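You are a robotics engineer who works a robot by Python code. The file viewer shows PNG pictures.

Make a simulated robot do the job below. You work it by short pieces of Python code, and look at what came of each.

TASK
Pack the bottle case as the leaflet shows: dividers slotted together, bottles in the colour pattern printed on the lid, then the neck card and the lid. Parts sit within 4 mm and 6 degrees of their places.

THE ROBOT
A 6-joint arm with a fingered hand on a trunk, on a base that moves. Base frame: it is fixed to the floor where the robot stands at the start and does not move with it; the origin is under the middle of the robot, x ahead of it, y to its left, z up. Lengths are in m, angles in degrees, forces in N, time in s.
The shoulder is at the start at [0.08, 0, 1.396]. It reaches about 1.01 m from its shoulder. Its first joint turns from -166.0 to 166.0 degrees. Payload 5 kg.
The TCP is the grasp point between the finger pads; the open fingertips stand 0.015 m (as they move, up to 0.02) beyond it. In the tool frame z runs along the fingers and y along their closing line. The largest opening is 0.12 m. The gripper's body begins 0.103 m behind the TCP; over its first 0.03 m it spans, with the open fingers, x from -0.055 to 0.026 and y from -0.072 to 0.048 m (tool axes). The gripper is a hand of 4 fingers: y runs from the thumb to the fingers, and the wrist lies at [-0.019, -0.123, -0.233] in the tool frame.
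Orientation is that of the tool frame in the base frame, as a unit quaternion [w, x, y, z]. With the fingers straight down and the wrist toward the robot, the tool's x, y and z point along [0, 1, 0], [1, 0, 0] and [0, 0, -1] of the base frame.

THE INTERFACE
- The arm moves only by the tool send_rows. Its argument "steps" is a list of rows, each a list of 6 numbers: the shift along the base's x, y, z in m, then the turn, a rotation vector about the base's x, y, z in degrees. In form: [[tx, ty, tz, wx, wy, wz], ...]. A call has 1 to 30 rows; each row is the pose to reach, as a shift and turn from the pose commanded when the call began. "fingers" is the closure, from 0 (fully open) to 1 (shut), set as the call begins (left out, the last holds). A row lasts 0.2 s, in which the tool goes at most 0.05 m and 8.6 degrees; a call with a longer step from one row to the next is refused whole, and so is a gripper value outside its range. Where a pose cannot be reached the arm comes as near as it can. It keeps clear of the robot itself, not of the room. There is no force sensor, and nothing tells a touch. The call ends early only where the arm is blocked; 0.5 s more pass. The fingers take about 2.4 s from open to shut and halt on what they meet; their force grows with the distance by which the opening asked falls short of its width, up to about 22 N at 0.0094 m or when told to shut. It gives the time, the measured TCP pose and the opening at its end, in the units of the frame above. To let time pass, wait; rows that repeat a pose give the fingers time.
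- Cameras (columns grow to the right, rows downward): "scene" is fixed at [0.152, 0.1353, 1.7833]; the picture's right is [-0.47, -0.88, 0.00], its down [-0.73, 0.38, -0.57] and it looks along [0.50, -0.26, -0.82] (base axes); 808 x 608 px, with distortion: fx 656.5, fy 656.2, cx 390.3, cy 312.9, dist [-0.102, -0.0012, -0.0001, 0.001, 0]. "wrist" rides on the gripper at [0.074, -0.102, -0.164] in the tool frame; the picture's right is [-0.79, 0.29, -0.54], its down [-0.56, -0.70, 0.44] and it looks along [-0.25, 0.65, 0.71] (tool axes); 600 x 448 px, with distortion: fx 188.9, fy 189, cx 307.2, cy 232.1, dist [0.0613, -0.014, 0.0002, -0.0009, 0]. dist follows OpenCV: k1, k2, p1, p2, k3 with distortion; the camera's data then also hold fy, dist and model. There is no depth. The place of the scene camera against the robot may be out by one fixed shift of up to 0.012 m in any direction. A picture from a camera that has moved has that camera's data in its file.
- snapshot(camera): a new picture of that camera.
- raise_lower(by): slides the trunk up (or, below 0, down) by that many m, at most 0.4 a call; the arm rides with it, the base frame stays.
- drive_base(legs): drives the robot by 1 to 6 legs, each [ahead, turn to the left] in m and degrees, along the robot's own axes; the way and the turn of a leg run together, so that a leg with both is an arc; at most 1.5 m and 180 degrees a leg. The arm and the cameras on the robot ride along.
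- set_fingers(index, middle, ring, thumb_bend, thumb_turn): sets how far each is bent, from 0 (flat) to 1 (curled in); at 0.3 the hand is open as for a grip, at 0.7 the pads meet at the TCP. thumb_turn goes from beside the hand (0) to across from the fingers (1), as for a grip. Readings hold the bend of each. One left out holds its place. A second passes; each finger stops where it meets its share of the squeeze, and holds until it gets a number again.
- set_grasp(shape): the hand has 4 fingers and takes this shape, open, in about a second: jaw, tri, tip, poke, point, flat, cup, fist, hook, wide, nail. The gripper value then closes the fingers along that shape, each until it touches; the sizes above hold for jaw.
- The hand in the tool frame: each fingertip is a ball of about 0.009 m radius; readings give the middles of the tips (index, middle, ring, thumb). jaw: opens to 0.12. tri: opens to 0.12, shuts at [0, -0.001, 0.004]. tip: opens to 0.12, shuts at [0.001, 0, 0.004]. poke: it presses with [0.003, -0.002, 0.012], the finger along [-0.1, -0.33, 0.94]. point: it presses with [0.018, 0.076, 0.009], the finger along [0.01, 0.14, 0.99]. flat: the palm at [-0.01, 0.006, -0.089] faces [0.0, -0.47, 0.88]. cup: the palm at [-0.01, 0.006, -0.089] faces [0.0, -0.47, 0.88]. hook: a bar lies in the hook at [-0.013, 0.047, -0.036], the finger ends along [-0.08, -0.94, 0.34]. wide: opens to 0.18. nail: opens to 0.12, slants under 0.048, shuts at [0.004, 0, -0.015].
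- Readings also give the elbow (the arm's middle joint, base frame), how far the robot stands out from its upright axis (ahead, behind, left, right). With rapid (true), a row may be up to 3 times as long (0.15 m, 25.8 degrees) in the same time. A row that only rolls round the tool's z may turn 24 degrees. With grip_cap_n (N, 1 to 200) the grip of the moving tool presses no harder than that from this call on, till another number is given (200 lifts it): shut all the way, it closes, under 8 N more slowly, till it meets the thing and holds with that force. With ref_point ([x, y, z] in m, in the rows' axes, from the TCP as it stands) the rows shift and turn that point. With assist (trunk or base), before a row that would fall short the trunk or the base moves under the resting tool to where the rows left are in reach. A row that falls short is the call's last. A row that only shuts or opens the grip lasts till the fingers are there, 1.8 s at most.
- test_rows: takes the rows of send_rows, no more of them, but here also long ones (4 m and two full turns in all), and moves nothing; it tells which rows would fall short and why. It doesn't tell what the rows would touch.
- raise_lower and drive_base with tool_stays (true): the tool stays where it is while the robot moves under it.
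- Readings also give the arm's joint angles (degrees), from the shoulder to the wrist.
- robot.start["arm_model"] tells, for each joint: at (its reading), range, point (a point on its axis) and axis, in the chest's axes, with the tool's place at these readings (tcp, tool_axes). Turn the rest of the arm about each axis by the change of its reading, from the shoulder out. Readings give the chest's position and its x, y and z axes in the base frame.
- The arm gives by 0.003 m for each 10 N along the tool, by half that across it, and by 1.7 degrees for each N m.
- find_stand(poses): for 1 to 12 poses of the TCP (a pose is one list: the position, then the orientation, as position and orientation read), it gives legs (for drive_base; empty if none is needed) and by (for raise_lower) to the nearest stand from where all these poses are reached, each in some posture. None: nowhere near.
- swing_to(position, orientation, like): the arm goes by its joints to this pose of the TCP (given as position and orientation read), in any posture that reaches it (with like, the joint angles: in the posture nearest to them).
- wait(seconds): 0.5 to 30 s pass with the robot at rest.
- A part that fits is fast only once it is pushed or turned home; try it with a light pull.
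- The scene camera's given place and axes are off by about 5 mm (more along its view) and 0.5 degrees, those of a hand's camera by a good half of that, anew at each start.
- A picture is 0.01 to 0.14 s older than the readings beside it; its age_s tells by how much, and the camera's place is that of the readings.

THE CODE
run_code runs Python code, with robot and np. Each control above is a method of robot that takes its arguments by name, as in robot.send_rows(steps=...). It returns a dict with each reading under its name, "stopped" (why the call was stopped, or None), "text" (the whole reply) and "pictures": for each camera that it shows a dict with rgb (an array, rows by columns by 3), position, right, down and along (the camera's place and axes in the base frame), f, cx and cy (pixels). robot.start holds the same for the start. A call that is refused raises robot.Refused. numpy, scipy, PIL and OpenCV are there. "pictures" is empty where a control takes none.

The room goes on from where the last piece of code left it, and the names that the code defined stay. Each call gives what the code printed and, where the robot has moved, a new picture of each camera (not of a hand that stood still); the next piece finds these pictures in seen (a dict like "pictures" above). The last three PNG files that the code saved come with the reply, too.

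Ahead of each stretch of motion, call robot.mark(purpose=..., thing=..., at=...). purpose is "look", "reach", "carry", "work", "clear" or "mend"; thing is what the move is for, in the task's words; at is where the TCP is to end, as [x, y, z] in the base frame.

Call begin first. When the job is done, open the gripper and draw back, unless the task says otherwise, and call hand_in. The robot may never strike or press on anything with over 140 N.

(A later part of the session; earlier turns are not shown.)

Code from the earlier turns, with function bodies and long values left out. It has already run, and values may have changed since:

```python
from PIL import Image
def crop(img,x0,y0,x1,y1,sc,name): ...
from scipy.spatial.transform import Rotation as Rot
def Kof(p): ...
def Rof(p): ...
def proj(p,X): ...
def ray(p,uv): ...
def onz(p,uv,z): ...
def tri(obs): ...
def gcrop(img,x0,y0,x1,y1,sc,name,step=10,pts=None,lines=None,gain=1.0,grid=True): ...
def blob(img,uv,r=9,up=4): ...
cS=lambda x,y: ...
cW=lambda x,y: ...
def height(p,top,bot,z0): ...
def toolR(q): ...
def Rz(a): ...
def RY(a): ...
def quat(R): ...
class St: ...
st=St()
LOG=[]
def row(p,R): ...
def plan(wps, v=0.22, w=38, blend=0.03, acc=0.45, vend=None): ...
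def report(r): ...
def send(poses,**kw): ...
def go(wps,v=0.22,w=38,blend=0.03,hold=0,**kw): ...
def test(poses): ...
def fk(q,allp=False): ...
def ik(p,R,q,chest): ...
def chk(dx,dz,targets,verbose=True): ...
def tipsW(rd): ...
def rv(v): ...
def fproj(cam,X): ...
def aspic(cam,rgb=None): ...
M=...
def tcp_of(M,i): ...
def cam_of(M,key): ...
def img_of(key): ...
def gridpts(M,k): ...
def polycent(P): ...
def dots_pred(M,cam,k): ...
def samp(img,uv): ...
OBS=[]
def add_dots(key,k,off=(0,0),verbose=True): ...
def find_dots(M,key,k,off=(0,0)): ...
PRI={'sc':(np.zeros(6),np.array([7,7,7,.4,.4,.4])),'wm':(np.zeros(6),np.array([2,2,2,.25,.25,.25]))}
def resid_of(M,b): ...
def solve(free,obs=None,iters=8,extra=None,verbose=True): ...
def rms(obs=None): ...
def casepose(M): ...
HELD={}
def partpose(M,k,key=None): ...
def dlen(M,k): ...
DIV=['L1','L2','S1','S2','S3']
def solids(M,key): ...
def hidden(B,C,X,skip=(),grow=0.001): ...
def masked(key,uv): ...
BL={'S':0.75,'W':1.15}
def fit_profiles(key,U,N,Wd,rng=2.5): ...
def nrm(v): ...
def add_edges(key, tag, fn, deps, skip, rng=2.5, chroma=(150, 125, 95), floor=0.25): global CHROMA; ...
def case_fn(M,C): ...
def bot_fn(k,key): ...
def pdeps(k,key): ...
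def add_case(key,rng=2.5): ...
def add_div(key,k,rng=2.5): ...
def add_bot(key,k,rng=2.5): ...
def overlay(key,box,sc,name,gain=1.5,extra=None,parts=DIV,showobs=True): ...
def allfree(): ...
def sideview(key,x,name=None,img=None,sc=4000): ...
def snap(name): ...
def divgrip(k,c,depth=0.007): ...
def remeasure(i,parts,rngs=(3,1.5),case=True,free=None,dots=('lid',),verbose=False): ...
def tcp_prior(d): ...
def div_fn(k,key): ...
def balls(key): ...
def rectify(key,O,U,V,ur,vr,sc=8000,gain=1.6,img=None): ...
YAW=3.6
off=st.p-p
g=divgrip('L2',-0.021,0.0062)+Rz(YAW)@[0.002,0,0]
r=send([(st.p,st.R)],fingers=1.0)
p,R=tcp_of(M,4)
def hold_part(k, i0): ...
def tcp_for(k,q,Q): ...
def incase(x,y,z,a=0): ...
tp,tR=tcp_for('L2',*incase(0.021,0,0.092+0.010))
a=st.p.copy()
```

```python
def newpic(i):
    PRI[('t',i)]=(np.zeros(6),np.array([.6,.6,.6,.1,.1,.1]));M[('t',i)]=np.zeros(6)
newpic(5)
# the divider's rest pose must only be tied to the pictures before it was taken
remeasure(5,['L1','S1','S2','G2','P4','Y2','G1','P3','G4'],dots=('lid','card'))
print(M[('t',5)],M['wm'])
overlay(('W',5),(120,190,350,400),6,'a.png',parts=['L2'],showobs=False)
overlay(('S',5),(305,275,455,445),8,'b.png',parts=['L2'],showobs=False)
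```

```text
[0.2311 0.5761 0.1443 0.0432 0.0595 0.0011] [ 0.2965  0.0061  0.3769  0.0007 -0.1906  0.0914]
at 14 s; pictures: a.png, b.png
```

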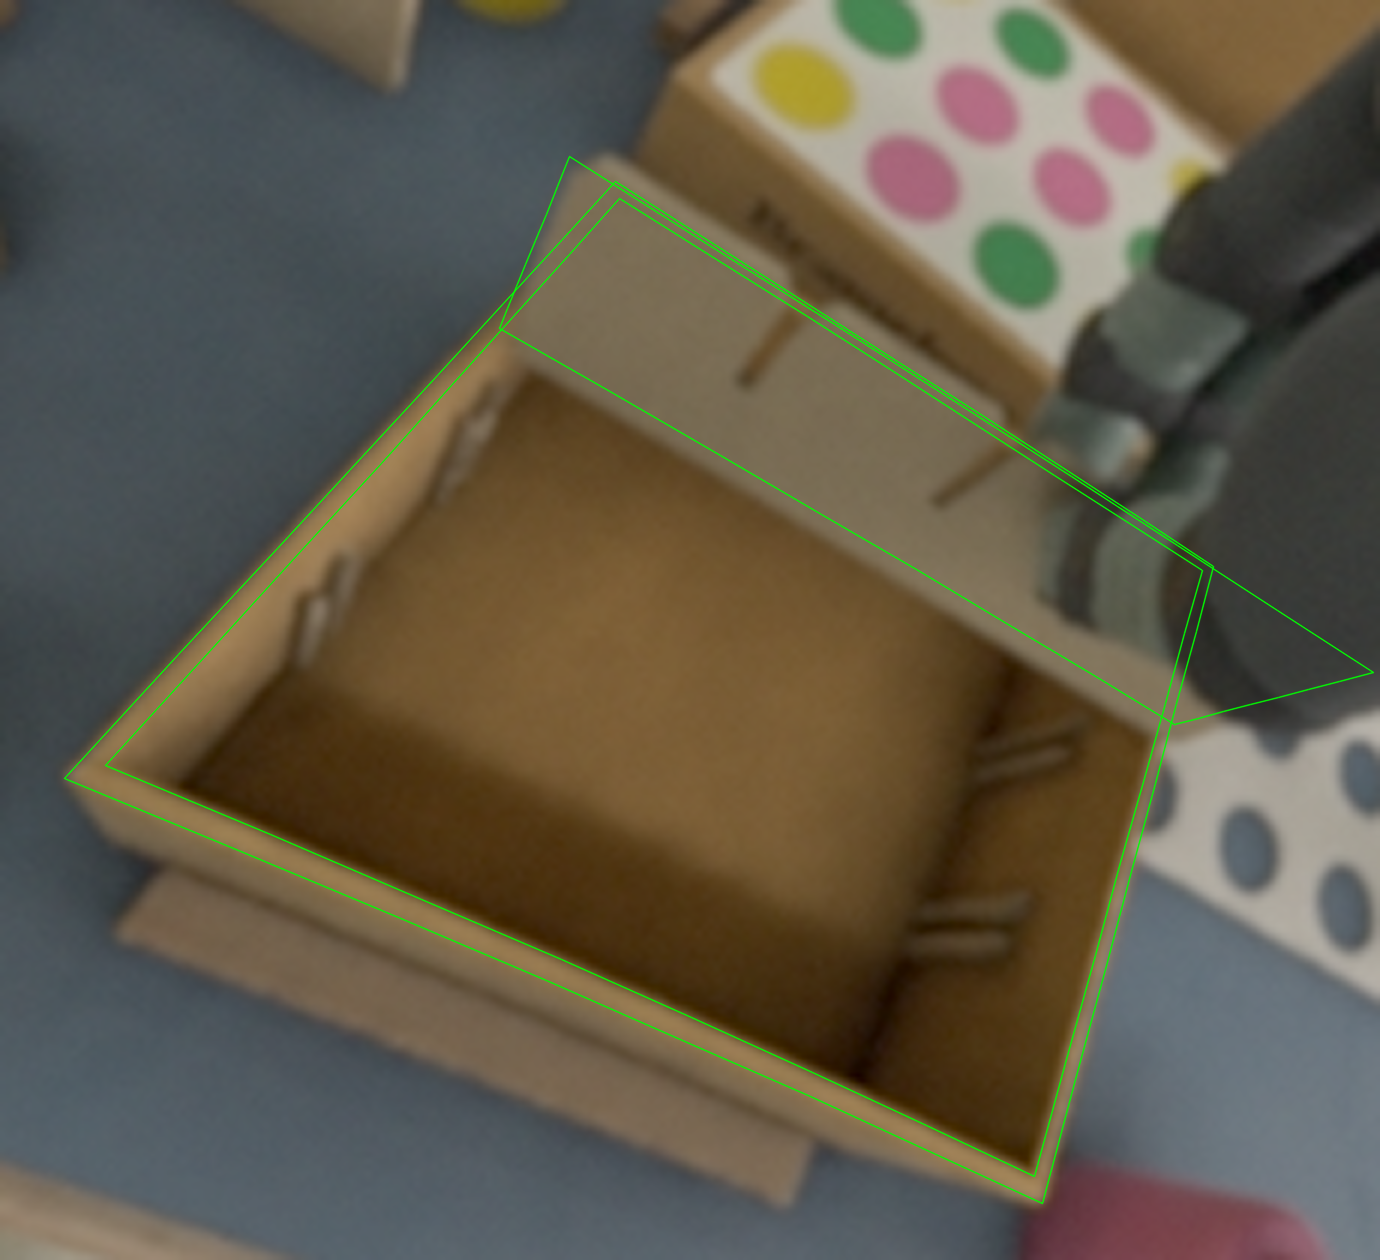

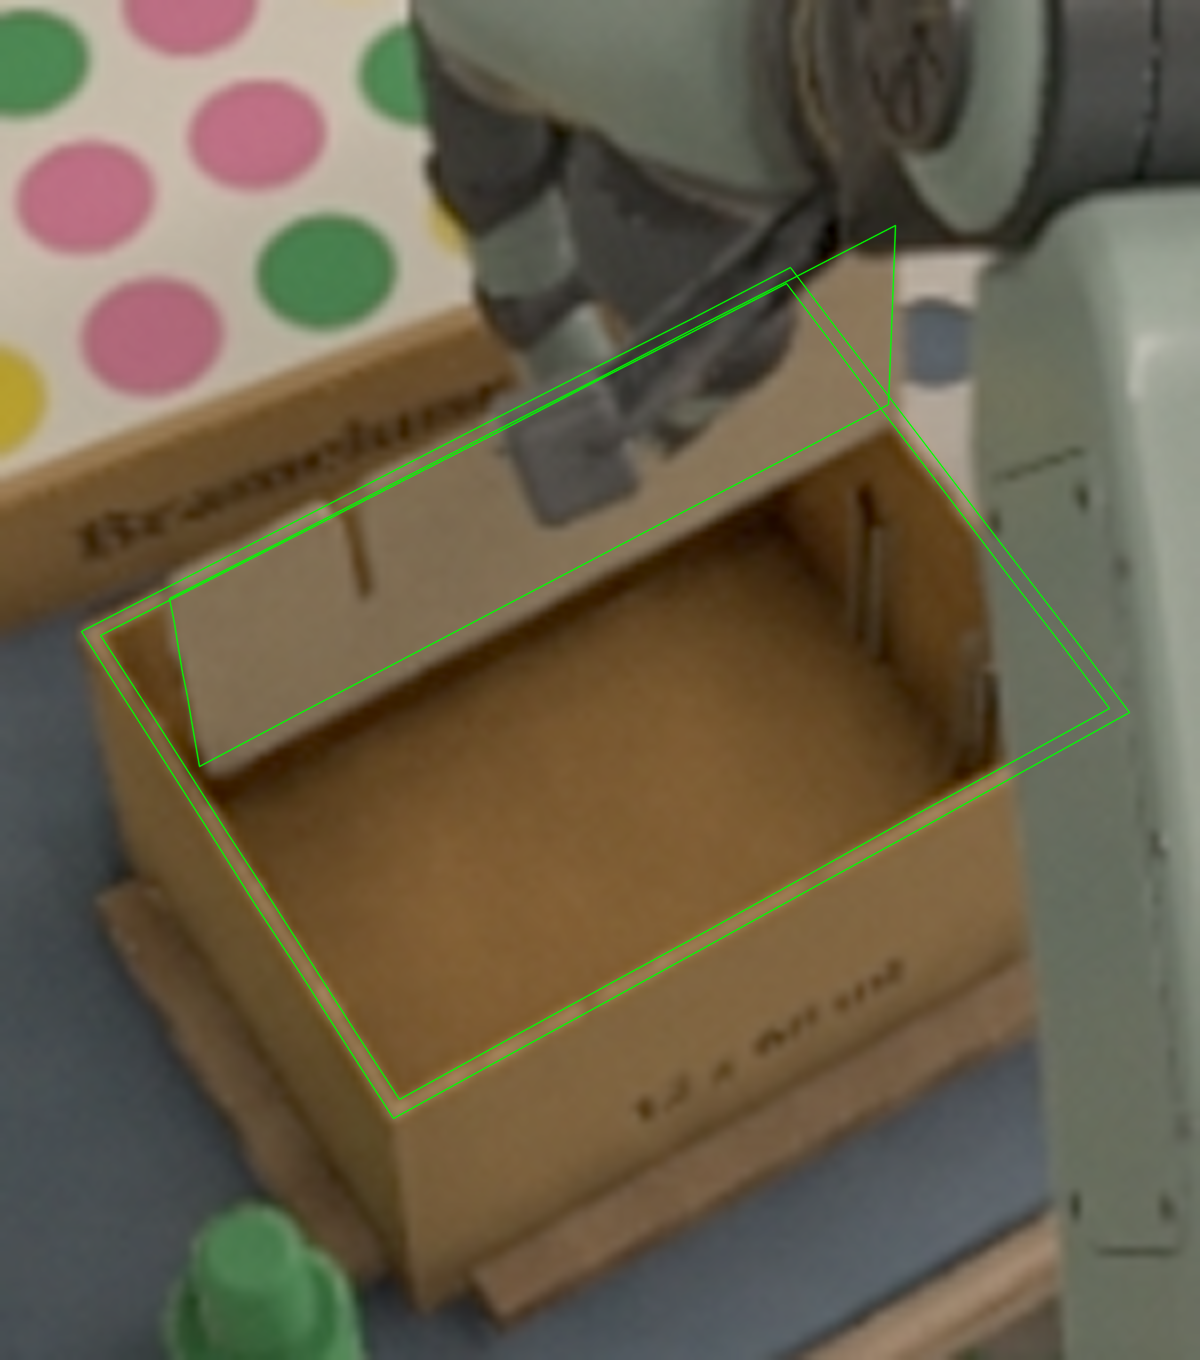

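```python
def add_slots(key,k,rng=2.5):
    p,R=partpose(M,k,key);cam=cam_of(M,key);tag=k+'slots'
    OBS[:]=[b for b in OBS if not (b['key']==key and b['tag']==tag)]
    loc=np.array([[0,y,z] for y in ((-1,0,1) if k[0]=='L' else (-.5,.5)) for z in ((.037,.042,.047,.052) if k[0]=='L' else (.013,.018,.023,.028))])
    def pts(M):
        p,R=partpose(M,k,key);return (loc*[1,M['pitch'][0],1])@R.T+p
    X=pts(M);U=fproj(cam,X);t=fproj(cam,X+R[:,2]*1e-4)-U;t/=np.linalg.norm(t,axis=1,keepdims=True);N=np.c_[-t[:,1],t[:,0]]
    ok=~hidden([b for b in solids(M,key) if b[0]!=k],cam[0],X,(),0.002)&~masked(key,U)
    ii=[];oo=[];x=np.arange(-rng-4,rng+4.01,0.5);sh=np.arange(-rng,rng+.01,0.1);sg=np.hypot(BL[key[0]],0.6)
    for j in np.where(ok)[0]:
        V=samp(img_of(key),U[j]+x[:,None,None]*N[j]+np.array([-.7,0,.7])[None,:,None]*t[j]).mean(1)
        A=np.stack([np.exp(-(x[None]-sh[:,None])**2/2/sg**2),np.ones((len(sh),len(x))),np.tile(x,(len(sh),1))],-1)
        c=np.linalg.solve(A.transpose(0,2,1)@A,A.transpose(0,2,1)@V);E=((V-A@c)**2).sum((1,2));m=E.argmin()
        if 0<m<len(sh)-1 and np.linalg.norm(c[m,0])>5*np.sqrt(E[m]/len(x)): ii.append(j);oo.append(sh[m])
    if ii: OBS.append(dict(key=key,tag=tag,fn=lambda M,cam,ii=ii:fproj(cam,pts(M)[ii]),uv=U[ii]+N[ii]*np.array(oo)[:,None],n=N[ii],sig=0.3,deps=pdeps(k,key)+['pitch'],w=0.6))
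def incase_report(k,i):
    q,Q=partpose(M,k,('W',i));p,R=casepose(M);c=(q-p)@R;Qc=R.T@Q
    print(k,'in case frame: bottom centre mm',(c*1e3).round(1))
    if k in DIV:
        L=dlen(M,k);H=M['ddim'][2]
        print('  bottom ends',((c+Qc@[0,L/2,0])*1e3).round(1),((c+Qc@[0,-L/2,0])*1e3).round(1),'top ends',((c+Qc@[0,L/2,H])*1e3).round(1),((c+Qc@[0,-L/2,H])*1e3).round(1))
    else: print('  top',((c+Qc@[0,0,M['bdim'][3]])*1e3).round(1))
def fit_held(k,i,rngs=(4,2.5,1.5),scene=True):
    for rng in rngs:
        for key in [('W',i)]+([('S',i)] if scene else []):
            if k in DIV: add_div(key,k,rng);add_slots(key,k,rng)
            else: add_bot(key,k,rng)
        solve(['h'+k,('t',i)],iters=4,verbose=rng==rngs[-1])
    rms([b for b in OBS if b['key'][1]==i and b['tag'].startswith(k)]);incase_report(k,i)
LOG[5]['Smask']=[[(356,255),(470,240),(500,480),(436,480),(427,306),(405,306),(403,322),(385,334),(384,338),(374,341),(366,328),(360,300)]]
M['hL2'][3]=4.0
print(M['hL2'])
fit_held('L2',5)
overlay(('W',5),(120,190,350,400),6,'a.png',parts=['L2'])
overlay(('S',5),(305,275,455,445),8,'b.png',parts=['L2'])
```

```text
[ 0.0218 -0.0028  0.0612  4.      0.      0.    ]
hL2 [ 0.0201 -0.0066  0.062   4.4562 -0.9597  0.9855] +- [0.0003 0.0003 0.0007 0.2125 0.4128 0.2451]
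('t', 5) [ 0.2173  0.584   0.1216  0.0415  0.0528 -0.0003] +- [0.0777 0.1072 0.1095 0.0293 0.0361 0.015 ]
('W', 5) L2 24 mean -0.06 rms 0.31
('W', 5) L2slots 6 mean 0.01 rms 0.25
('S', 5) L2 33 mean 0.06 rms 0.23
('S', 5) L2slots 4 mean -0.05 rms 0.05
L2 in case frame: bottom centre mm [ 16.8  -1.3 100.2]
  bottom ends [18.  80.3 98.8] [ 15.6 -83.  101.6] top ends [ 23.2  81.3 162.7] [ 20.8 -81.9 165.5]
at 14 s; pictures: a.png, b.png
```

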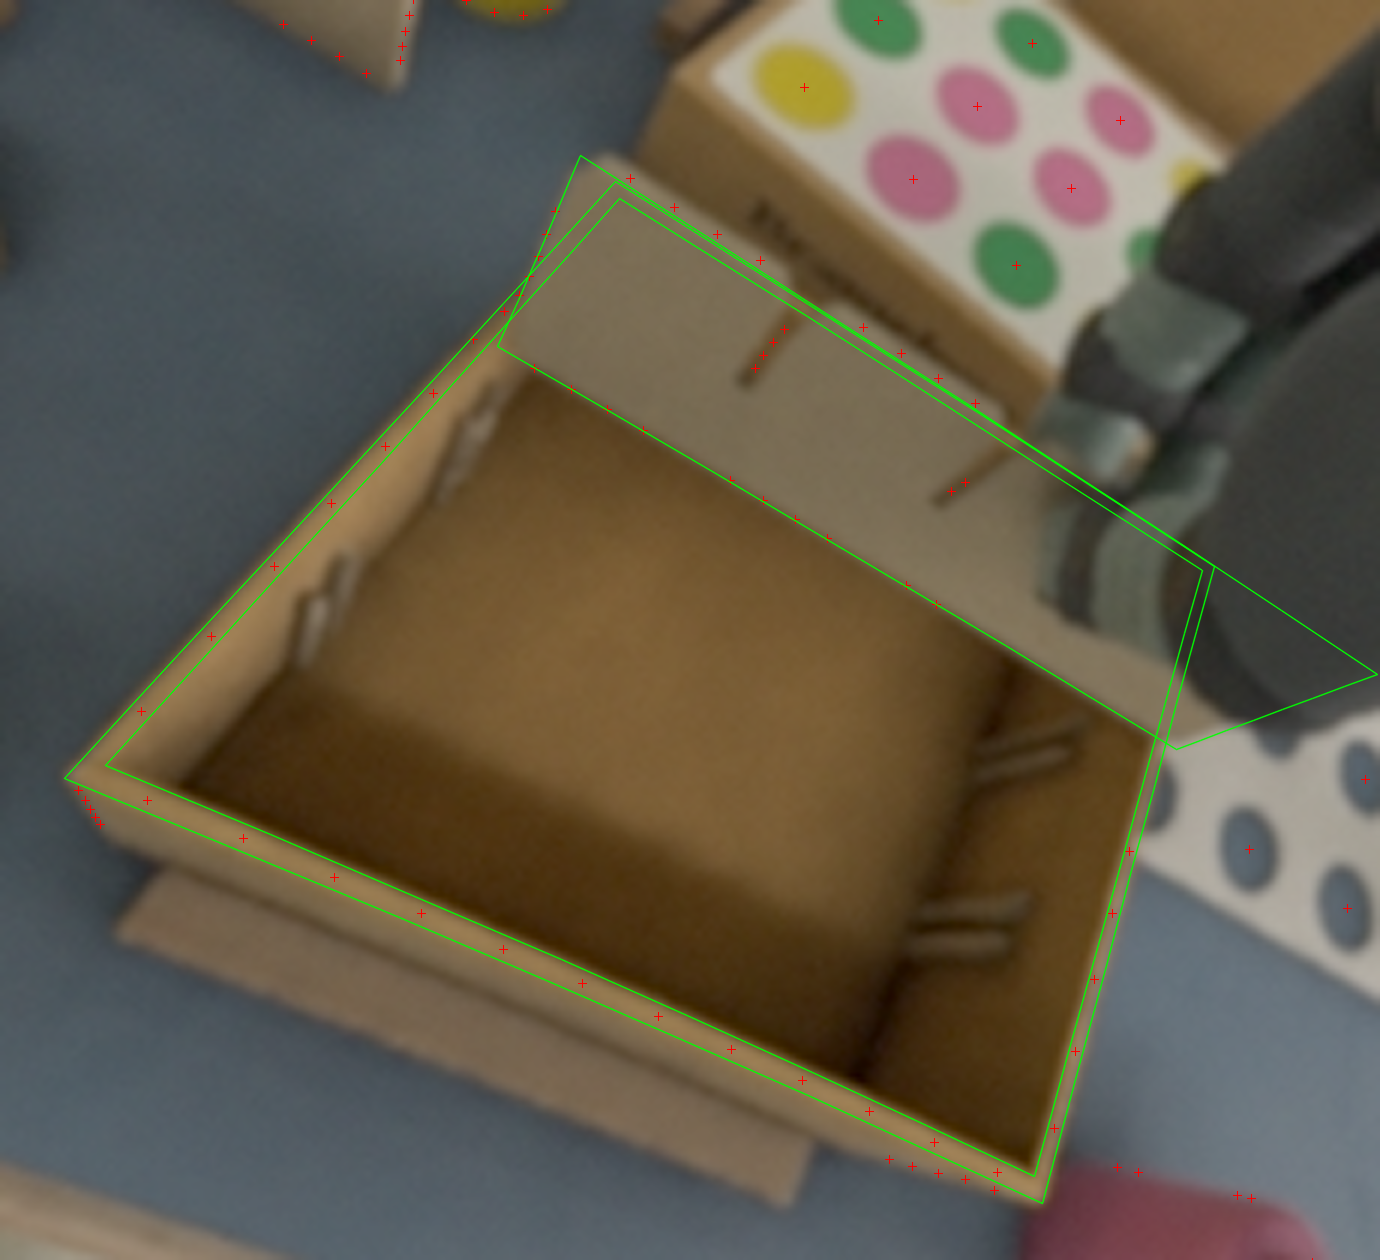

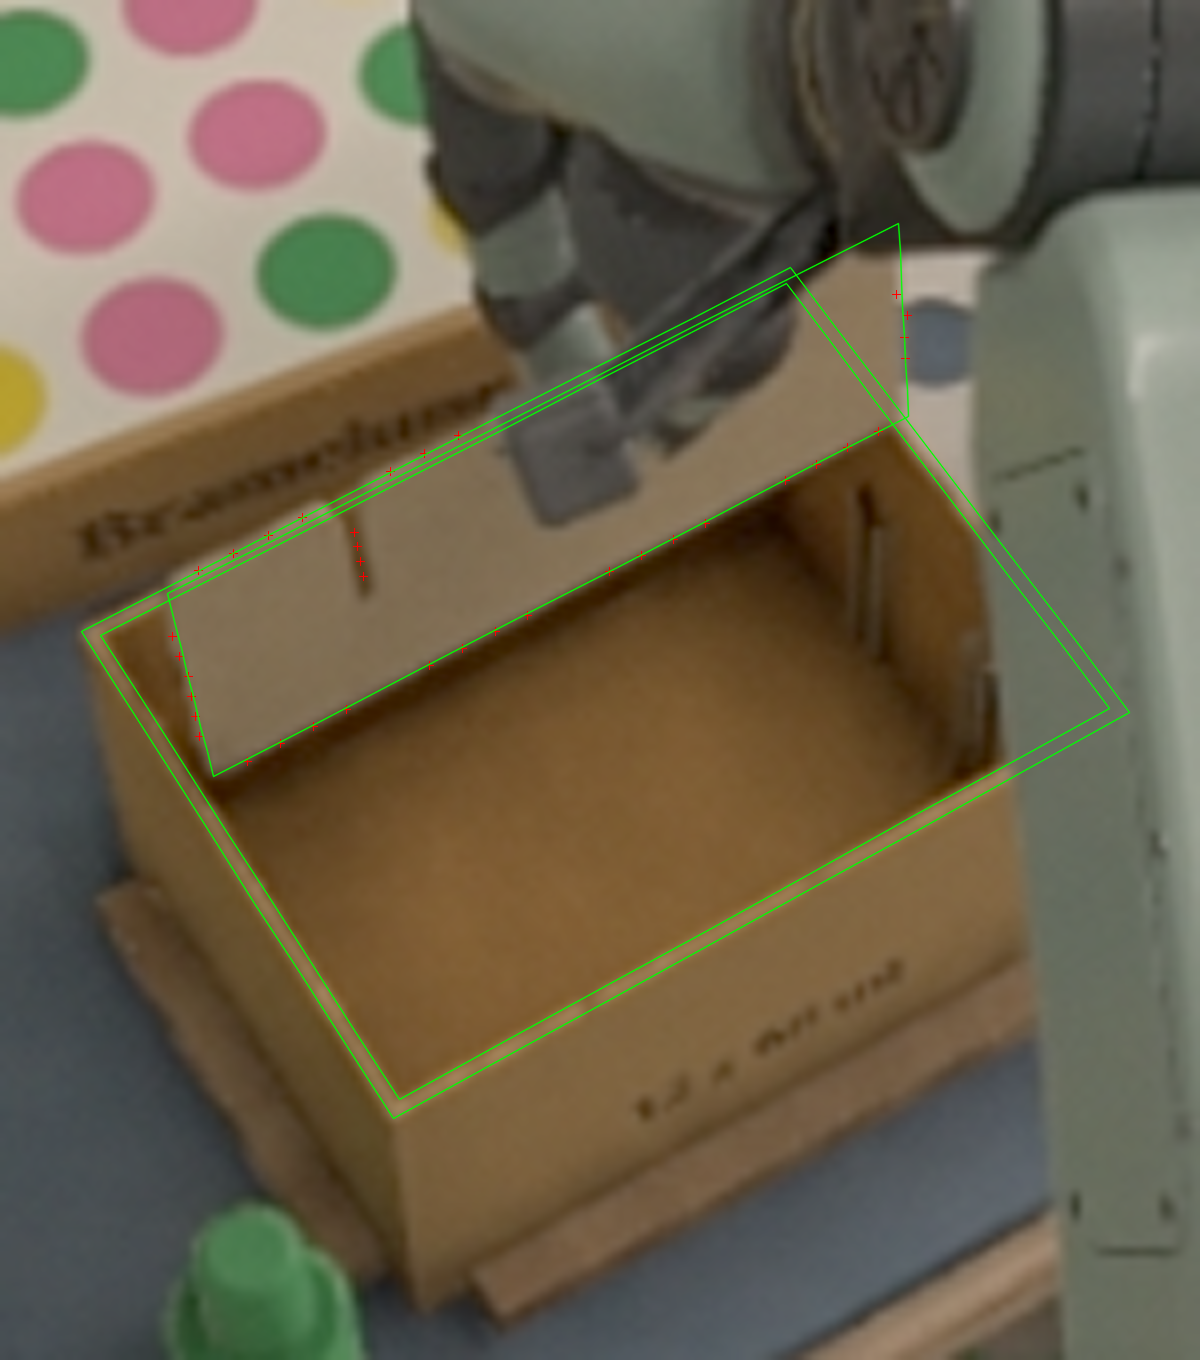

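```python
def cmd_for(k,i,q,Q):
    tp,tR=tcp_for(k,q,Q);p,R=tcp_of(M,i);d=LOG[i]
    return tp+(d['p']-p),tR@R.T@d['R']
cp,cR=cmd_for('L2',5,*incase(0.021,0,0.0945))
print(cp-st.p,np.degrees(Rot.from_matrix(cR@st.R.T).as_rotvec()))
go([(cp,cR)],v=0.05,w=10)
def look(name,k,parts,dots=('lid','card'),smask=None,scene=True,case=True):
    i=snap(name);newpic(i)
    if smask is not None: LOG[i]['Smask']=smask
    key=('W',i)
    for rng in (3,1.5):
        if case: add_case(key,rng)
        for kk in parts: (add_div if kk in DIV else add_bot)(key,kk,rng)
        for kk in dots: add_dots(key,kk,verbose=False)
        solve([('t',i)],iters=3,verbose=False)
    p,R=tcp_of(M,i);print('actual-cmd mm',((p-st.p)*1e3).round(1),np.degrees(Rot.from_matrix(R@st.R.T).as_rotvec()).round(2))
    if k: fit_held(k,i,rngs=(2.5,1.5),scene=scene)
    return i
i=look('L2rim','L2',['L1','S1','S2','G2','P4','Y2','G1','P3'],scene=False)
overlay(('W',i),(120,190,350,400),6,'a.png',parts=['L2'])
overlay(('S',i),(305,275,455,445),8,'b.png',parts=['L2'])
```

```text
[-0.0005  0.0003 -0.0056] [ 1.2339 -4.5391  0.8871]
t 14.8 stop None pos [ 0.6686 -0.1185  0.9322] err mm [ 0.9  1.4 -0.2] rot err [-0.2  -0.05  0.05] open 0.0008 chest [0.0824, -0.0009, 1.4464]
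snap 6 L2rim open 0.0008 tips [[0.0109, 0.0069, 0.0041], [-0.012, 0.007, 0.0038], [-0.0333, -0.0052, -0.0778], [-0.0002, -0.0096, 0.0035]] old
actual-cmd mm [-0.2  0.4  0.1] [ 0.07 -0.11  0.19]
hL2 [ 0.0201 -0.0069  0.0616  4.4439 -1.0938  0.9933] +- [0.0002 0.0003 0.0005 0.1679 0.339  0.2066]
('t', 6) [-0.858  -0.5382  0.5521  0.1066 -0.0395  0.067 ] +- [0.0726 0.1047 0.1036 0.0272 0.0352 0.0152]
('W', 6) L2 24 mean 0.16 rms 0.20
('W', 6) L2slots 6 mean -0.00 rms 0.18
L2 in case frame: bottom centre mm [21.   0.  96.1]
  bottom ends [21.1 81.7 95.7] [ 21.  -81.6  96.4] top ends [ 20.6  81.9 159.8] [ 20.6 -81.3 160.5]
at 15 s; pictures: scene, wrist, a.png, b.png
```

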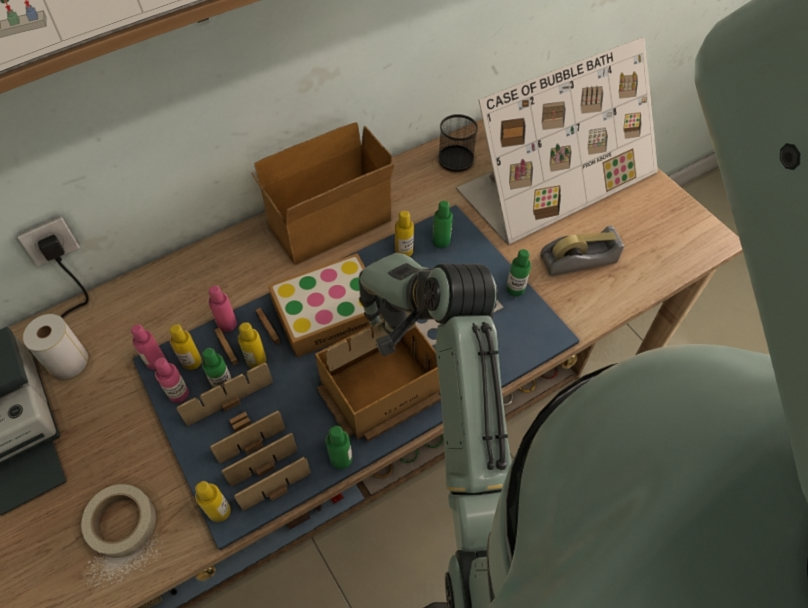

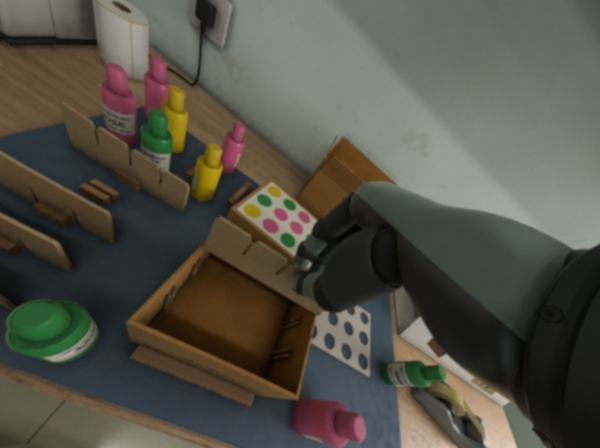

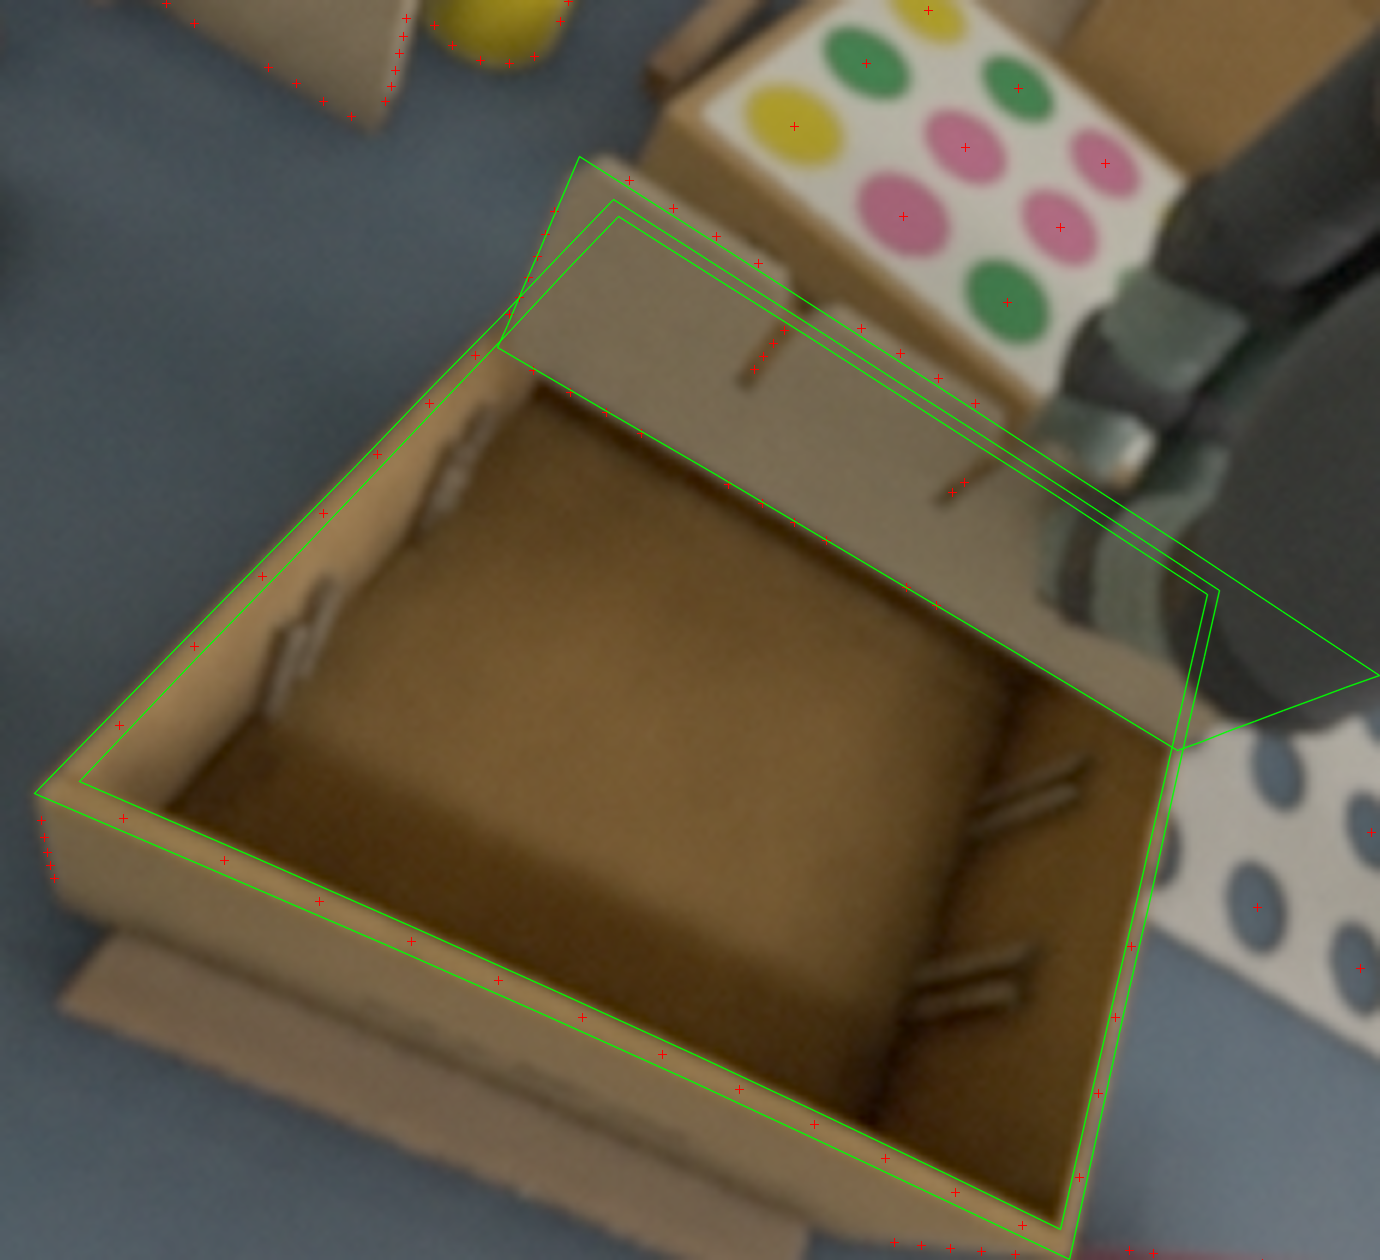

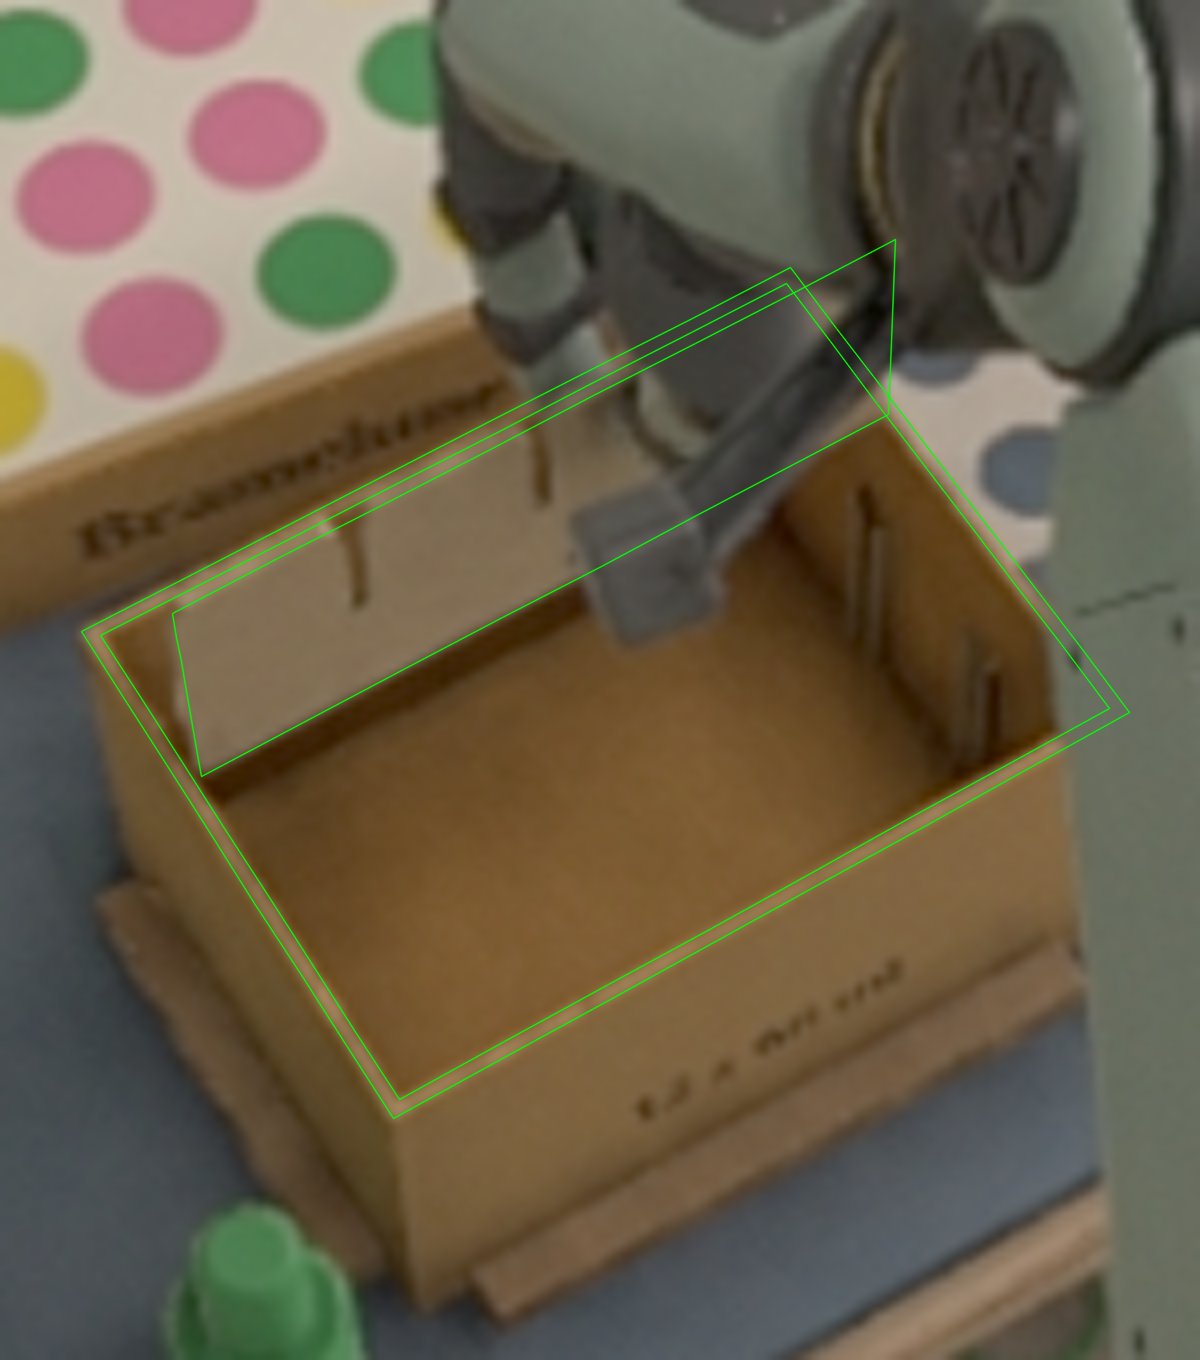

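```python
go([(st.p-[0,0,0.048],st.R)],v=0.04)
i=look('L2in','L2',['L1','S1','S2','G2','P4','Y2','G1','P3'],scene=False)
overlay(('W',i),(100,190,350,420),6,'a.png',parts=['L2'],showobs=False)
gcrop(LOG[i]['S']['rgb'],305,295,455,445,7,'b.png',gain=1.6,grid=False)
```

```text
t 16.5 stop None pos [ 0.669  -0.1212  0.8973] err mm [ 1.3 -1.3 12.9] rot err [-0.25 -0.95  0.12] open 0.0013 chest [0.0807, -0.0002, 1.4459]
snap 7 L2in open 0.0013 tips [[0.0115, 0.0072, 0.004], [-0.012, 0.007, 0.0038], [-0.0333, -0.0052, -0.0778], [0.0003, -0.0085, 0.0013]] old
actual-cmd mm [ 0.8 -0.7 12.2] [-0.15 -0.94  0.07]
hL2 [ 0.02   -0.007   0.0614  4.36   -1.0747  1.0128] +- [0.0002 0.0003 0.0005 0.1596 0.3246 0.1996]
('t', 7) [-0.8047  0.7486  0.3921  0.0352 -0.033  -0.0536] +- [0.057  0.1119 0.0985 0.0266 0.0355 0.019 ]
('W', 7) L2 6 mean 0.45 rms 0.75
('W', 7) L2slots 6 mean -0.19 rms 0.43
L2 in case frame: bottom centre mm [22.8 -1.4 60.2]
  bottom ends [23.1 80.2 59.5] [ 22.6 -83.   60.9] top ends [ 21.6  80.8 123.6] [ 21.2 -82.5 125. ]
at 17 s; pictures: scene, wrist, a.png, b.png
```

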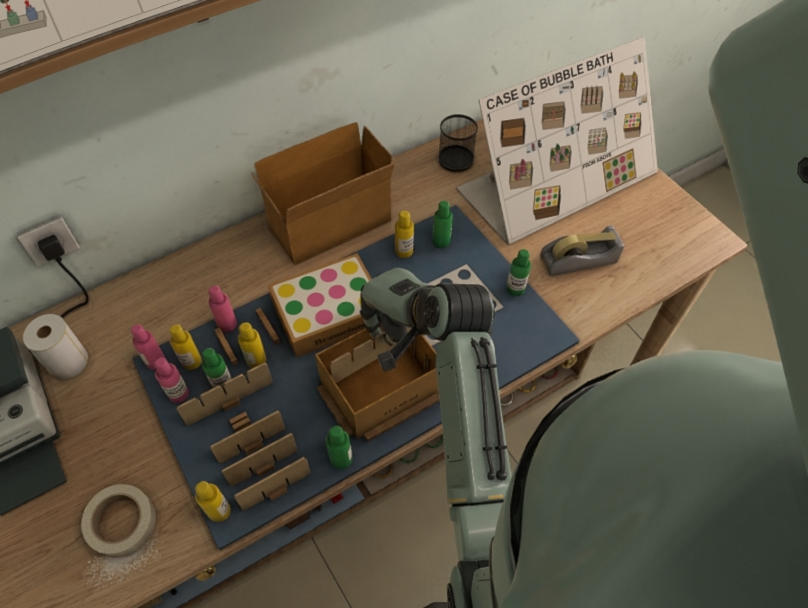

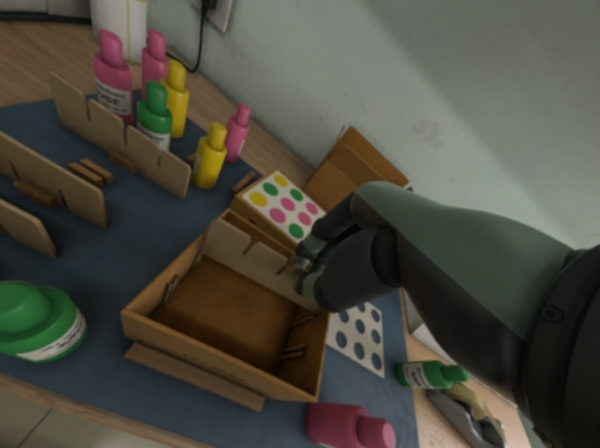

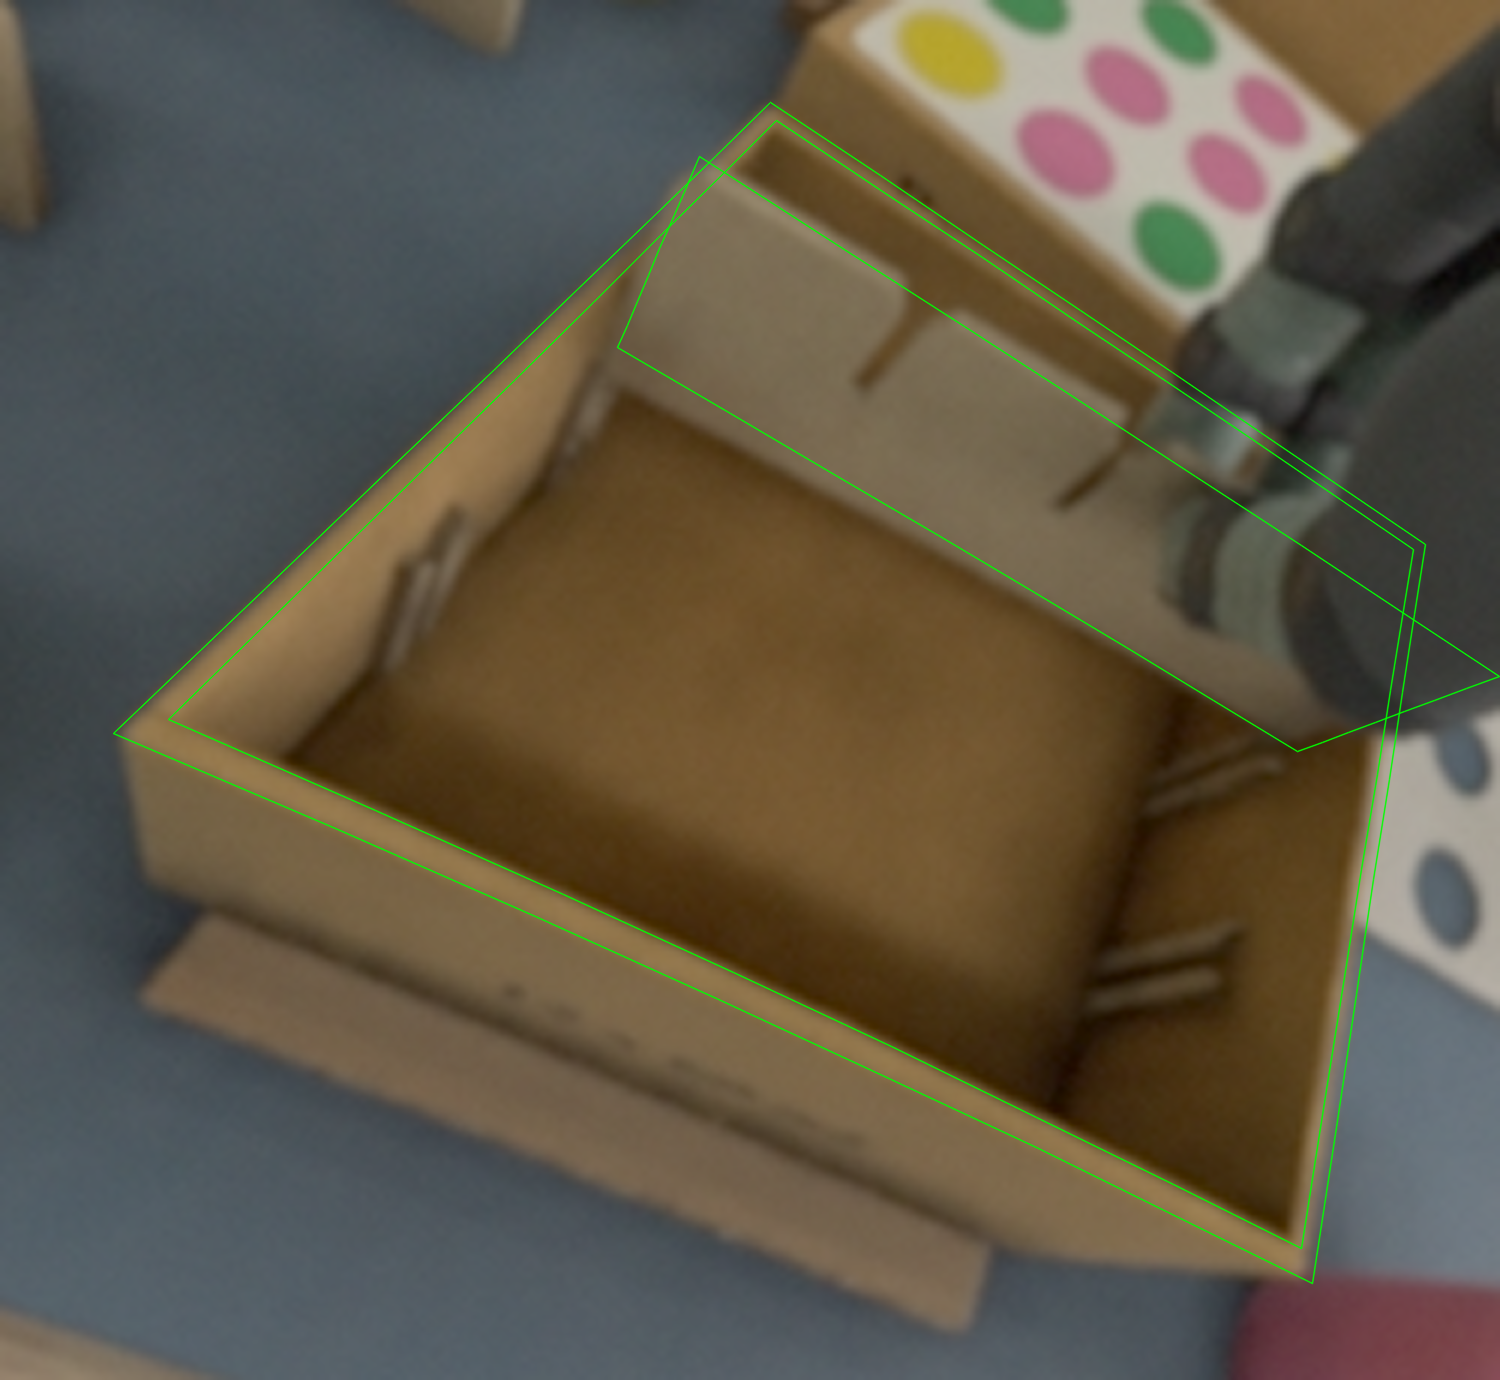

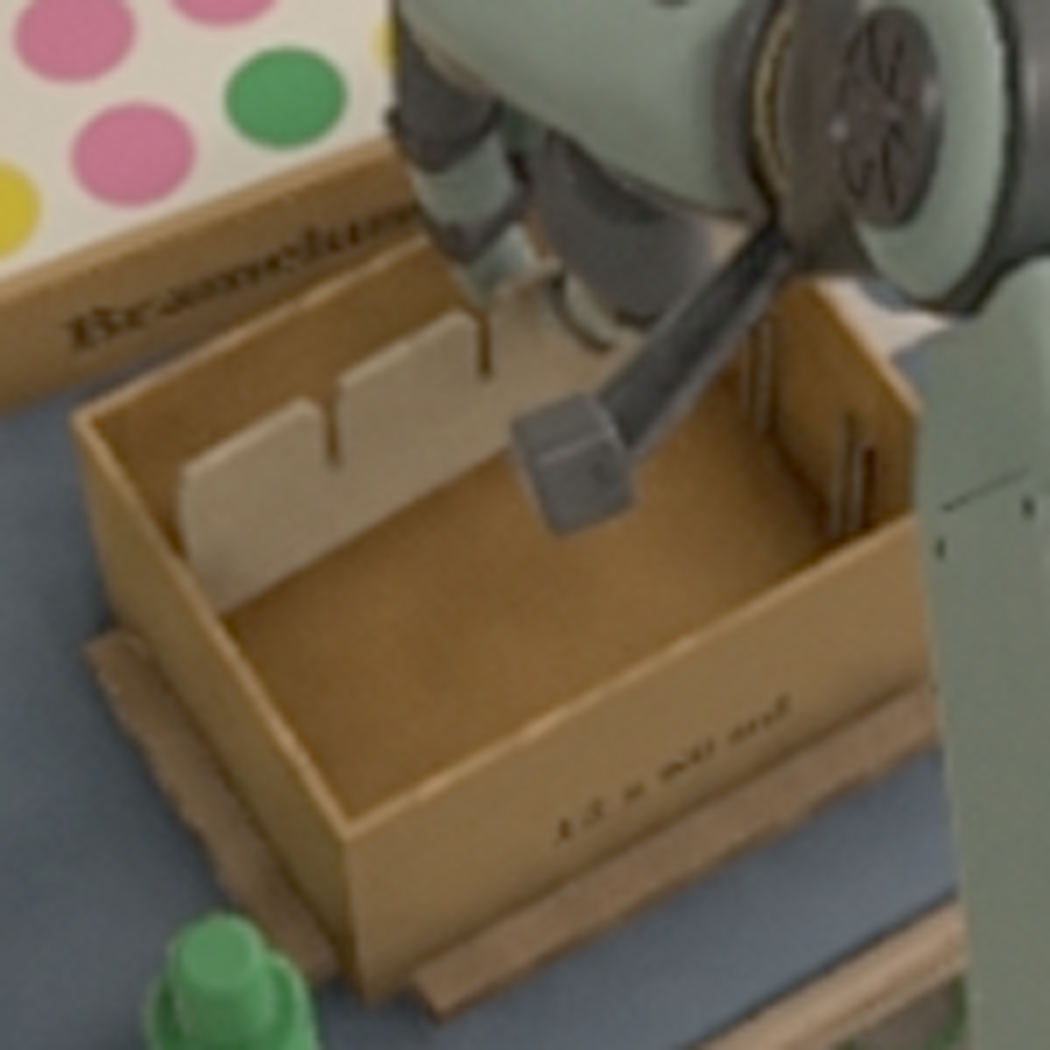

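```python
def regrip(k,i,sig=(.003,.005,.005,5,5,4)):
    # the in-hand pose has changed: forget older in-hand pictures
    OBS[:]=[b for b in OBS if not ('h'+k in b['deps'])]
    PRI['h'+k]=(M['h'+k].copy(),np.array(sig))
regrip('L2',7)
LOG[7]['Smask']=[[(356,270),(500,270),(500,480),(436,480),(433,340),(417,338),(397,362),(396,370),(384,373),(377,357),(392,347),(383,337),(374,339),(360,315)]]
M['hL2'][4]-=2
fit_held('L2',7,rngs=(6,4,2.5,1.5))
overlay(('W',7),(150,190,350,380),7,'a.png',parts=['L2'])
overlay(('S',7),(305,295,455,445),7,'b.png',parts=['L2'])
p,R=casepose(M);wy=M['cdim'][1]
ims=[rectify(k,p+R@[0,sg*(wy/2-0.003-0.002),0],R[:,0],R[:,2],(-0.04,0.06),(0,0.1),6000) for k,sg in [(('W',7),-1),(('W',6),-1)]]
Image.fromarray(np.hstack(ims)).save('c.png')
```

```text
hL2 [ 0.0207 -0.0103  0.0582  6.2982 -0.4184 -1.8816] +- [0.0006 0.0004 0.0008 0.2112 0.7815 0.4287]
('t', 7) [-0.7866  0.7047  0.4249  0.044  -0.0202 -0.046 ] +- [0.0559 0.107  0.0961 0.0258 0.0345 0.0184]
('W', 7) L2 21 mean 0.03 rms 0.25
('W', 7) L2slots 6 mean 0.05 rms 0.11
('S', 7) L2 19 mean -0.10 rms 0.22
('S', 7) L2slots 7 mean 0.01 rms 0.10
L2 in case frame: bottom centre mm [19.2 -0.9 63.1]
  bottom ends [15.3 80.6 63.1] [ 23.2 -82.5  63.1] top ends [ 16.   80.6 127.2] [ 23.9 -82.5 127.2]
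at 17 s; pictures: a.png, b.png, c.png
```

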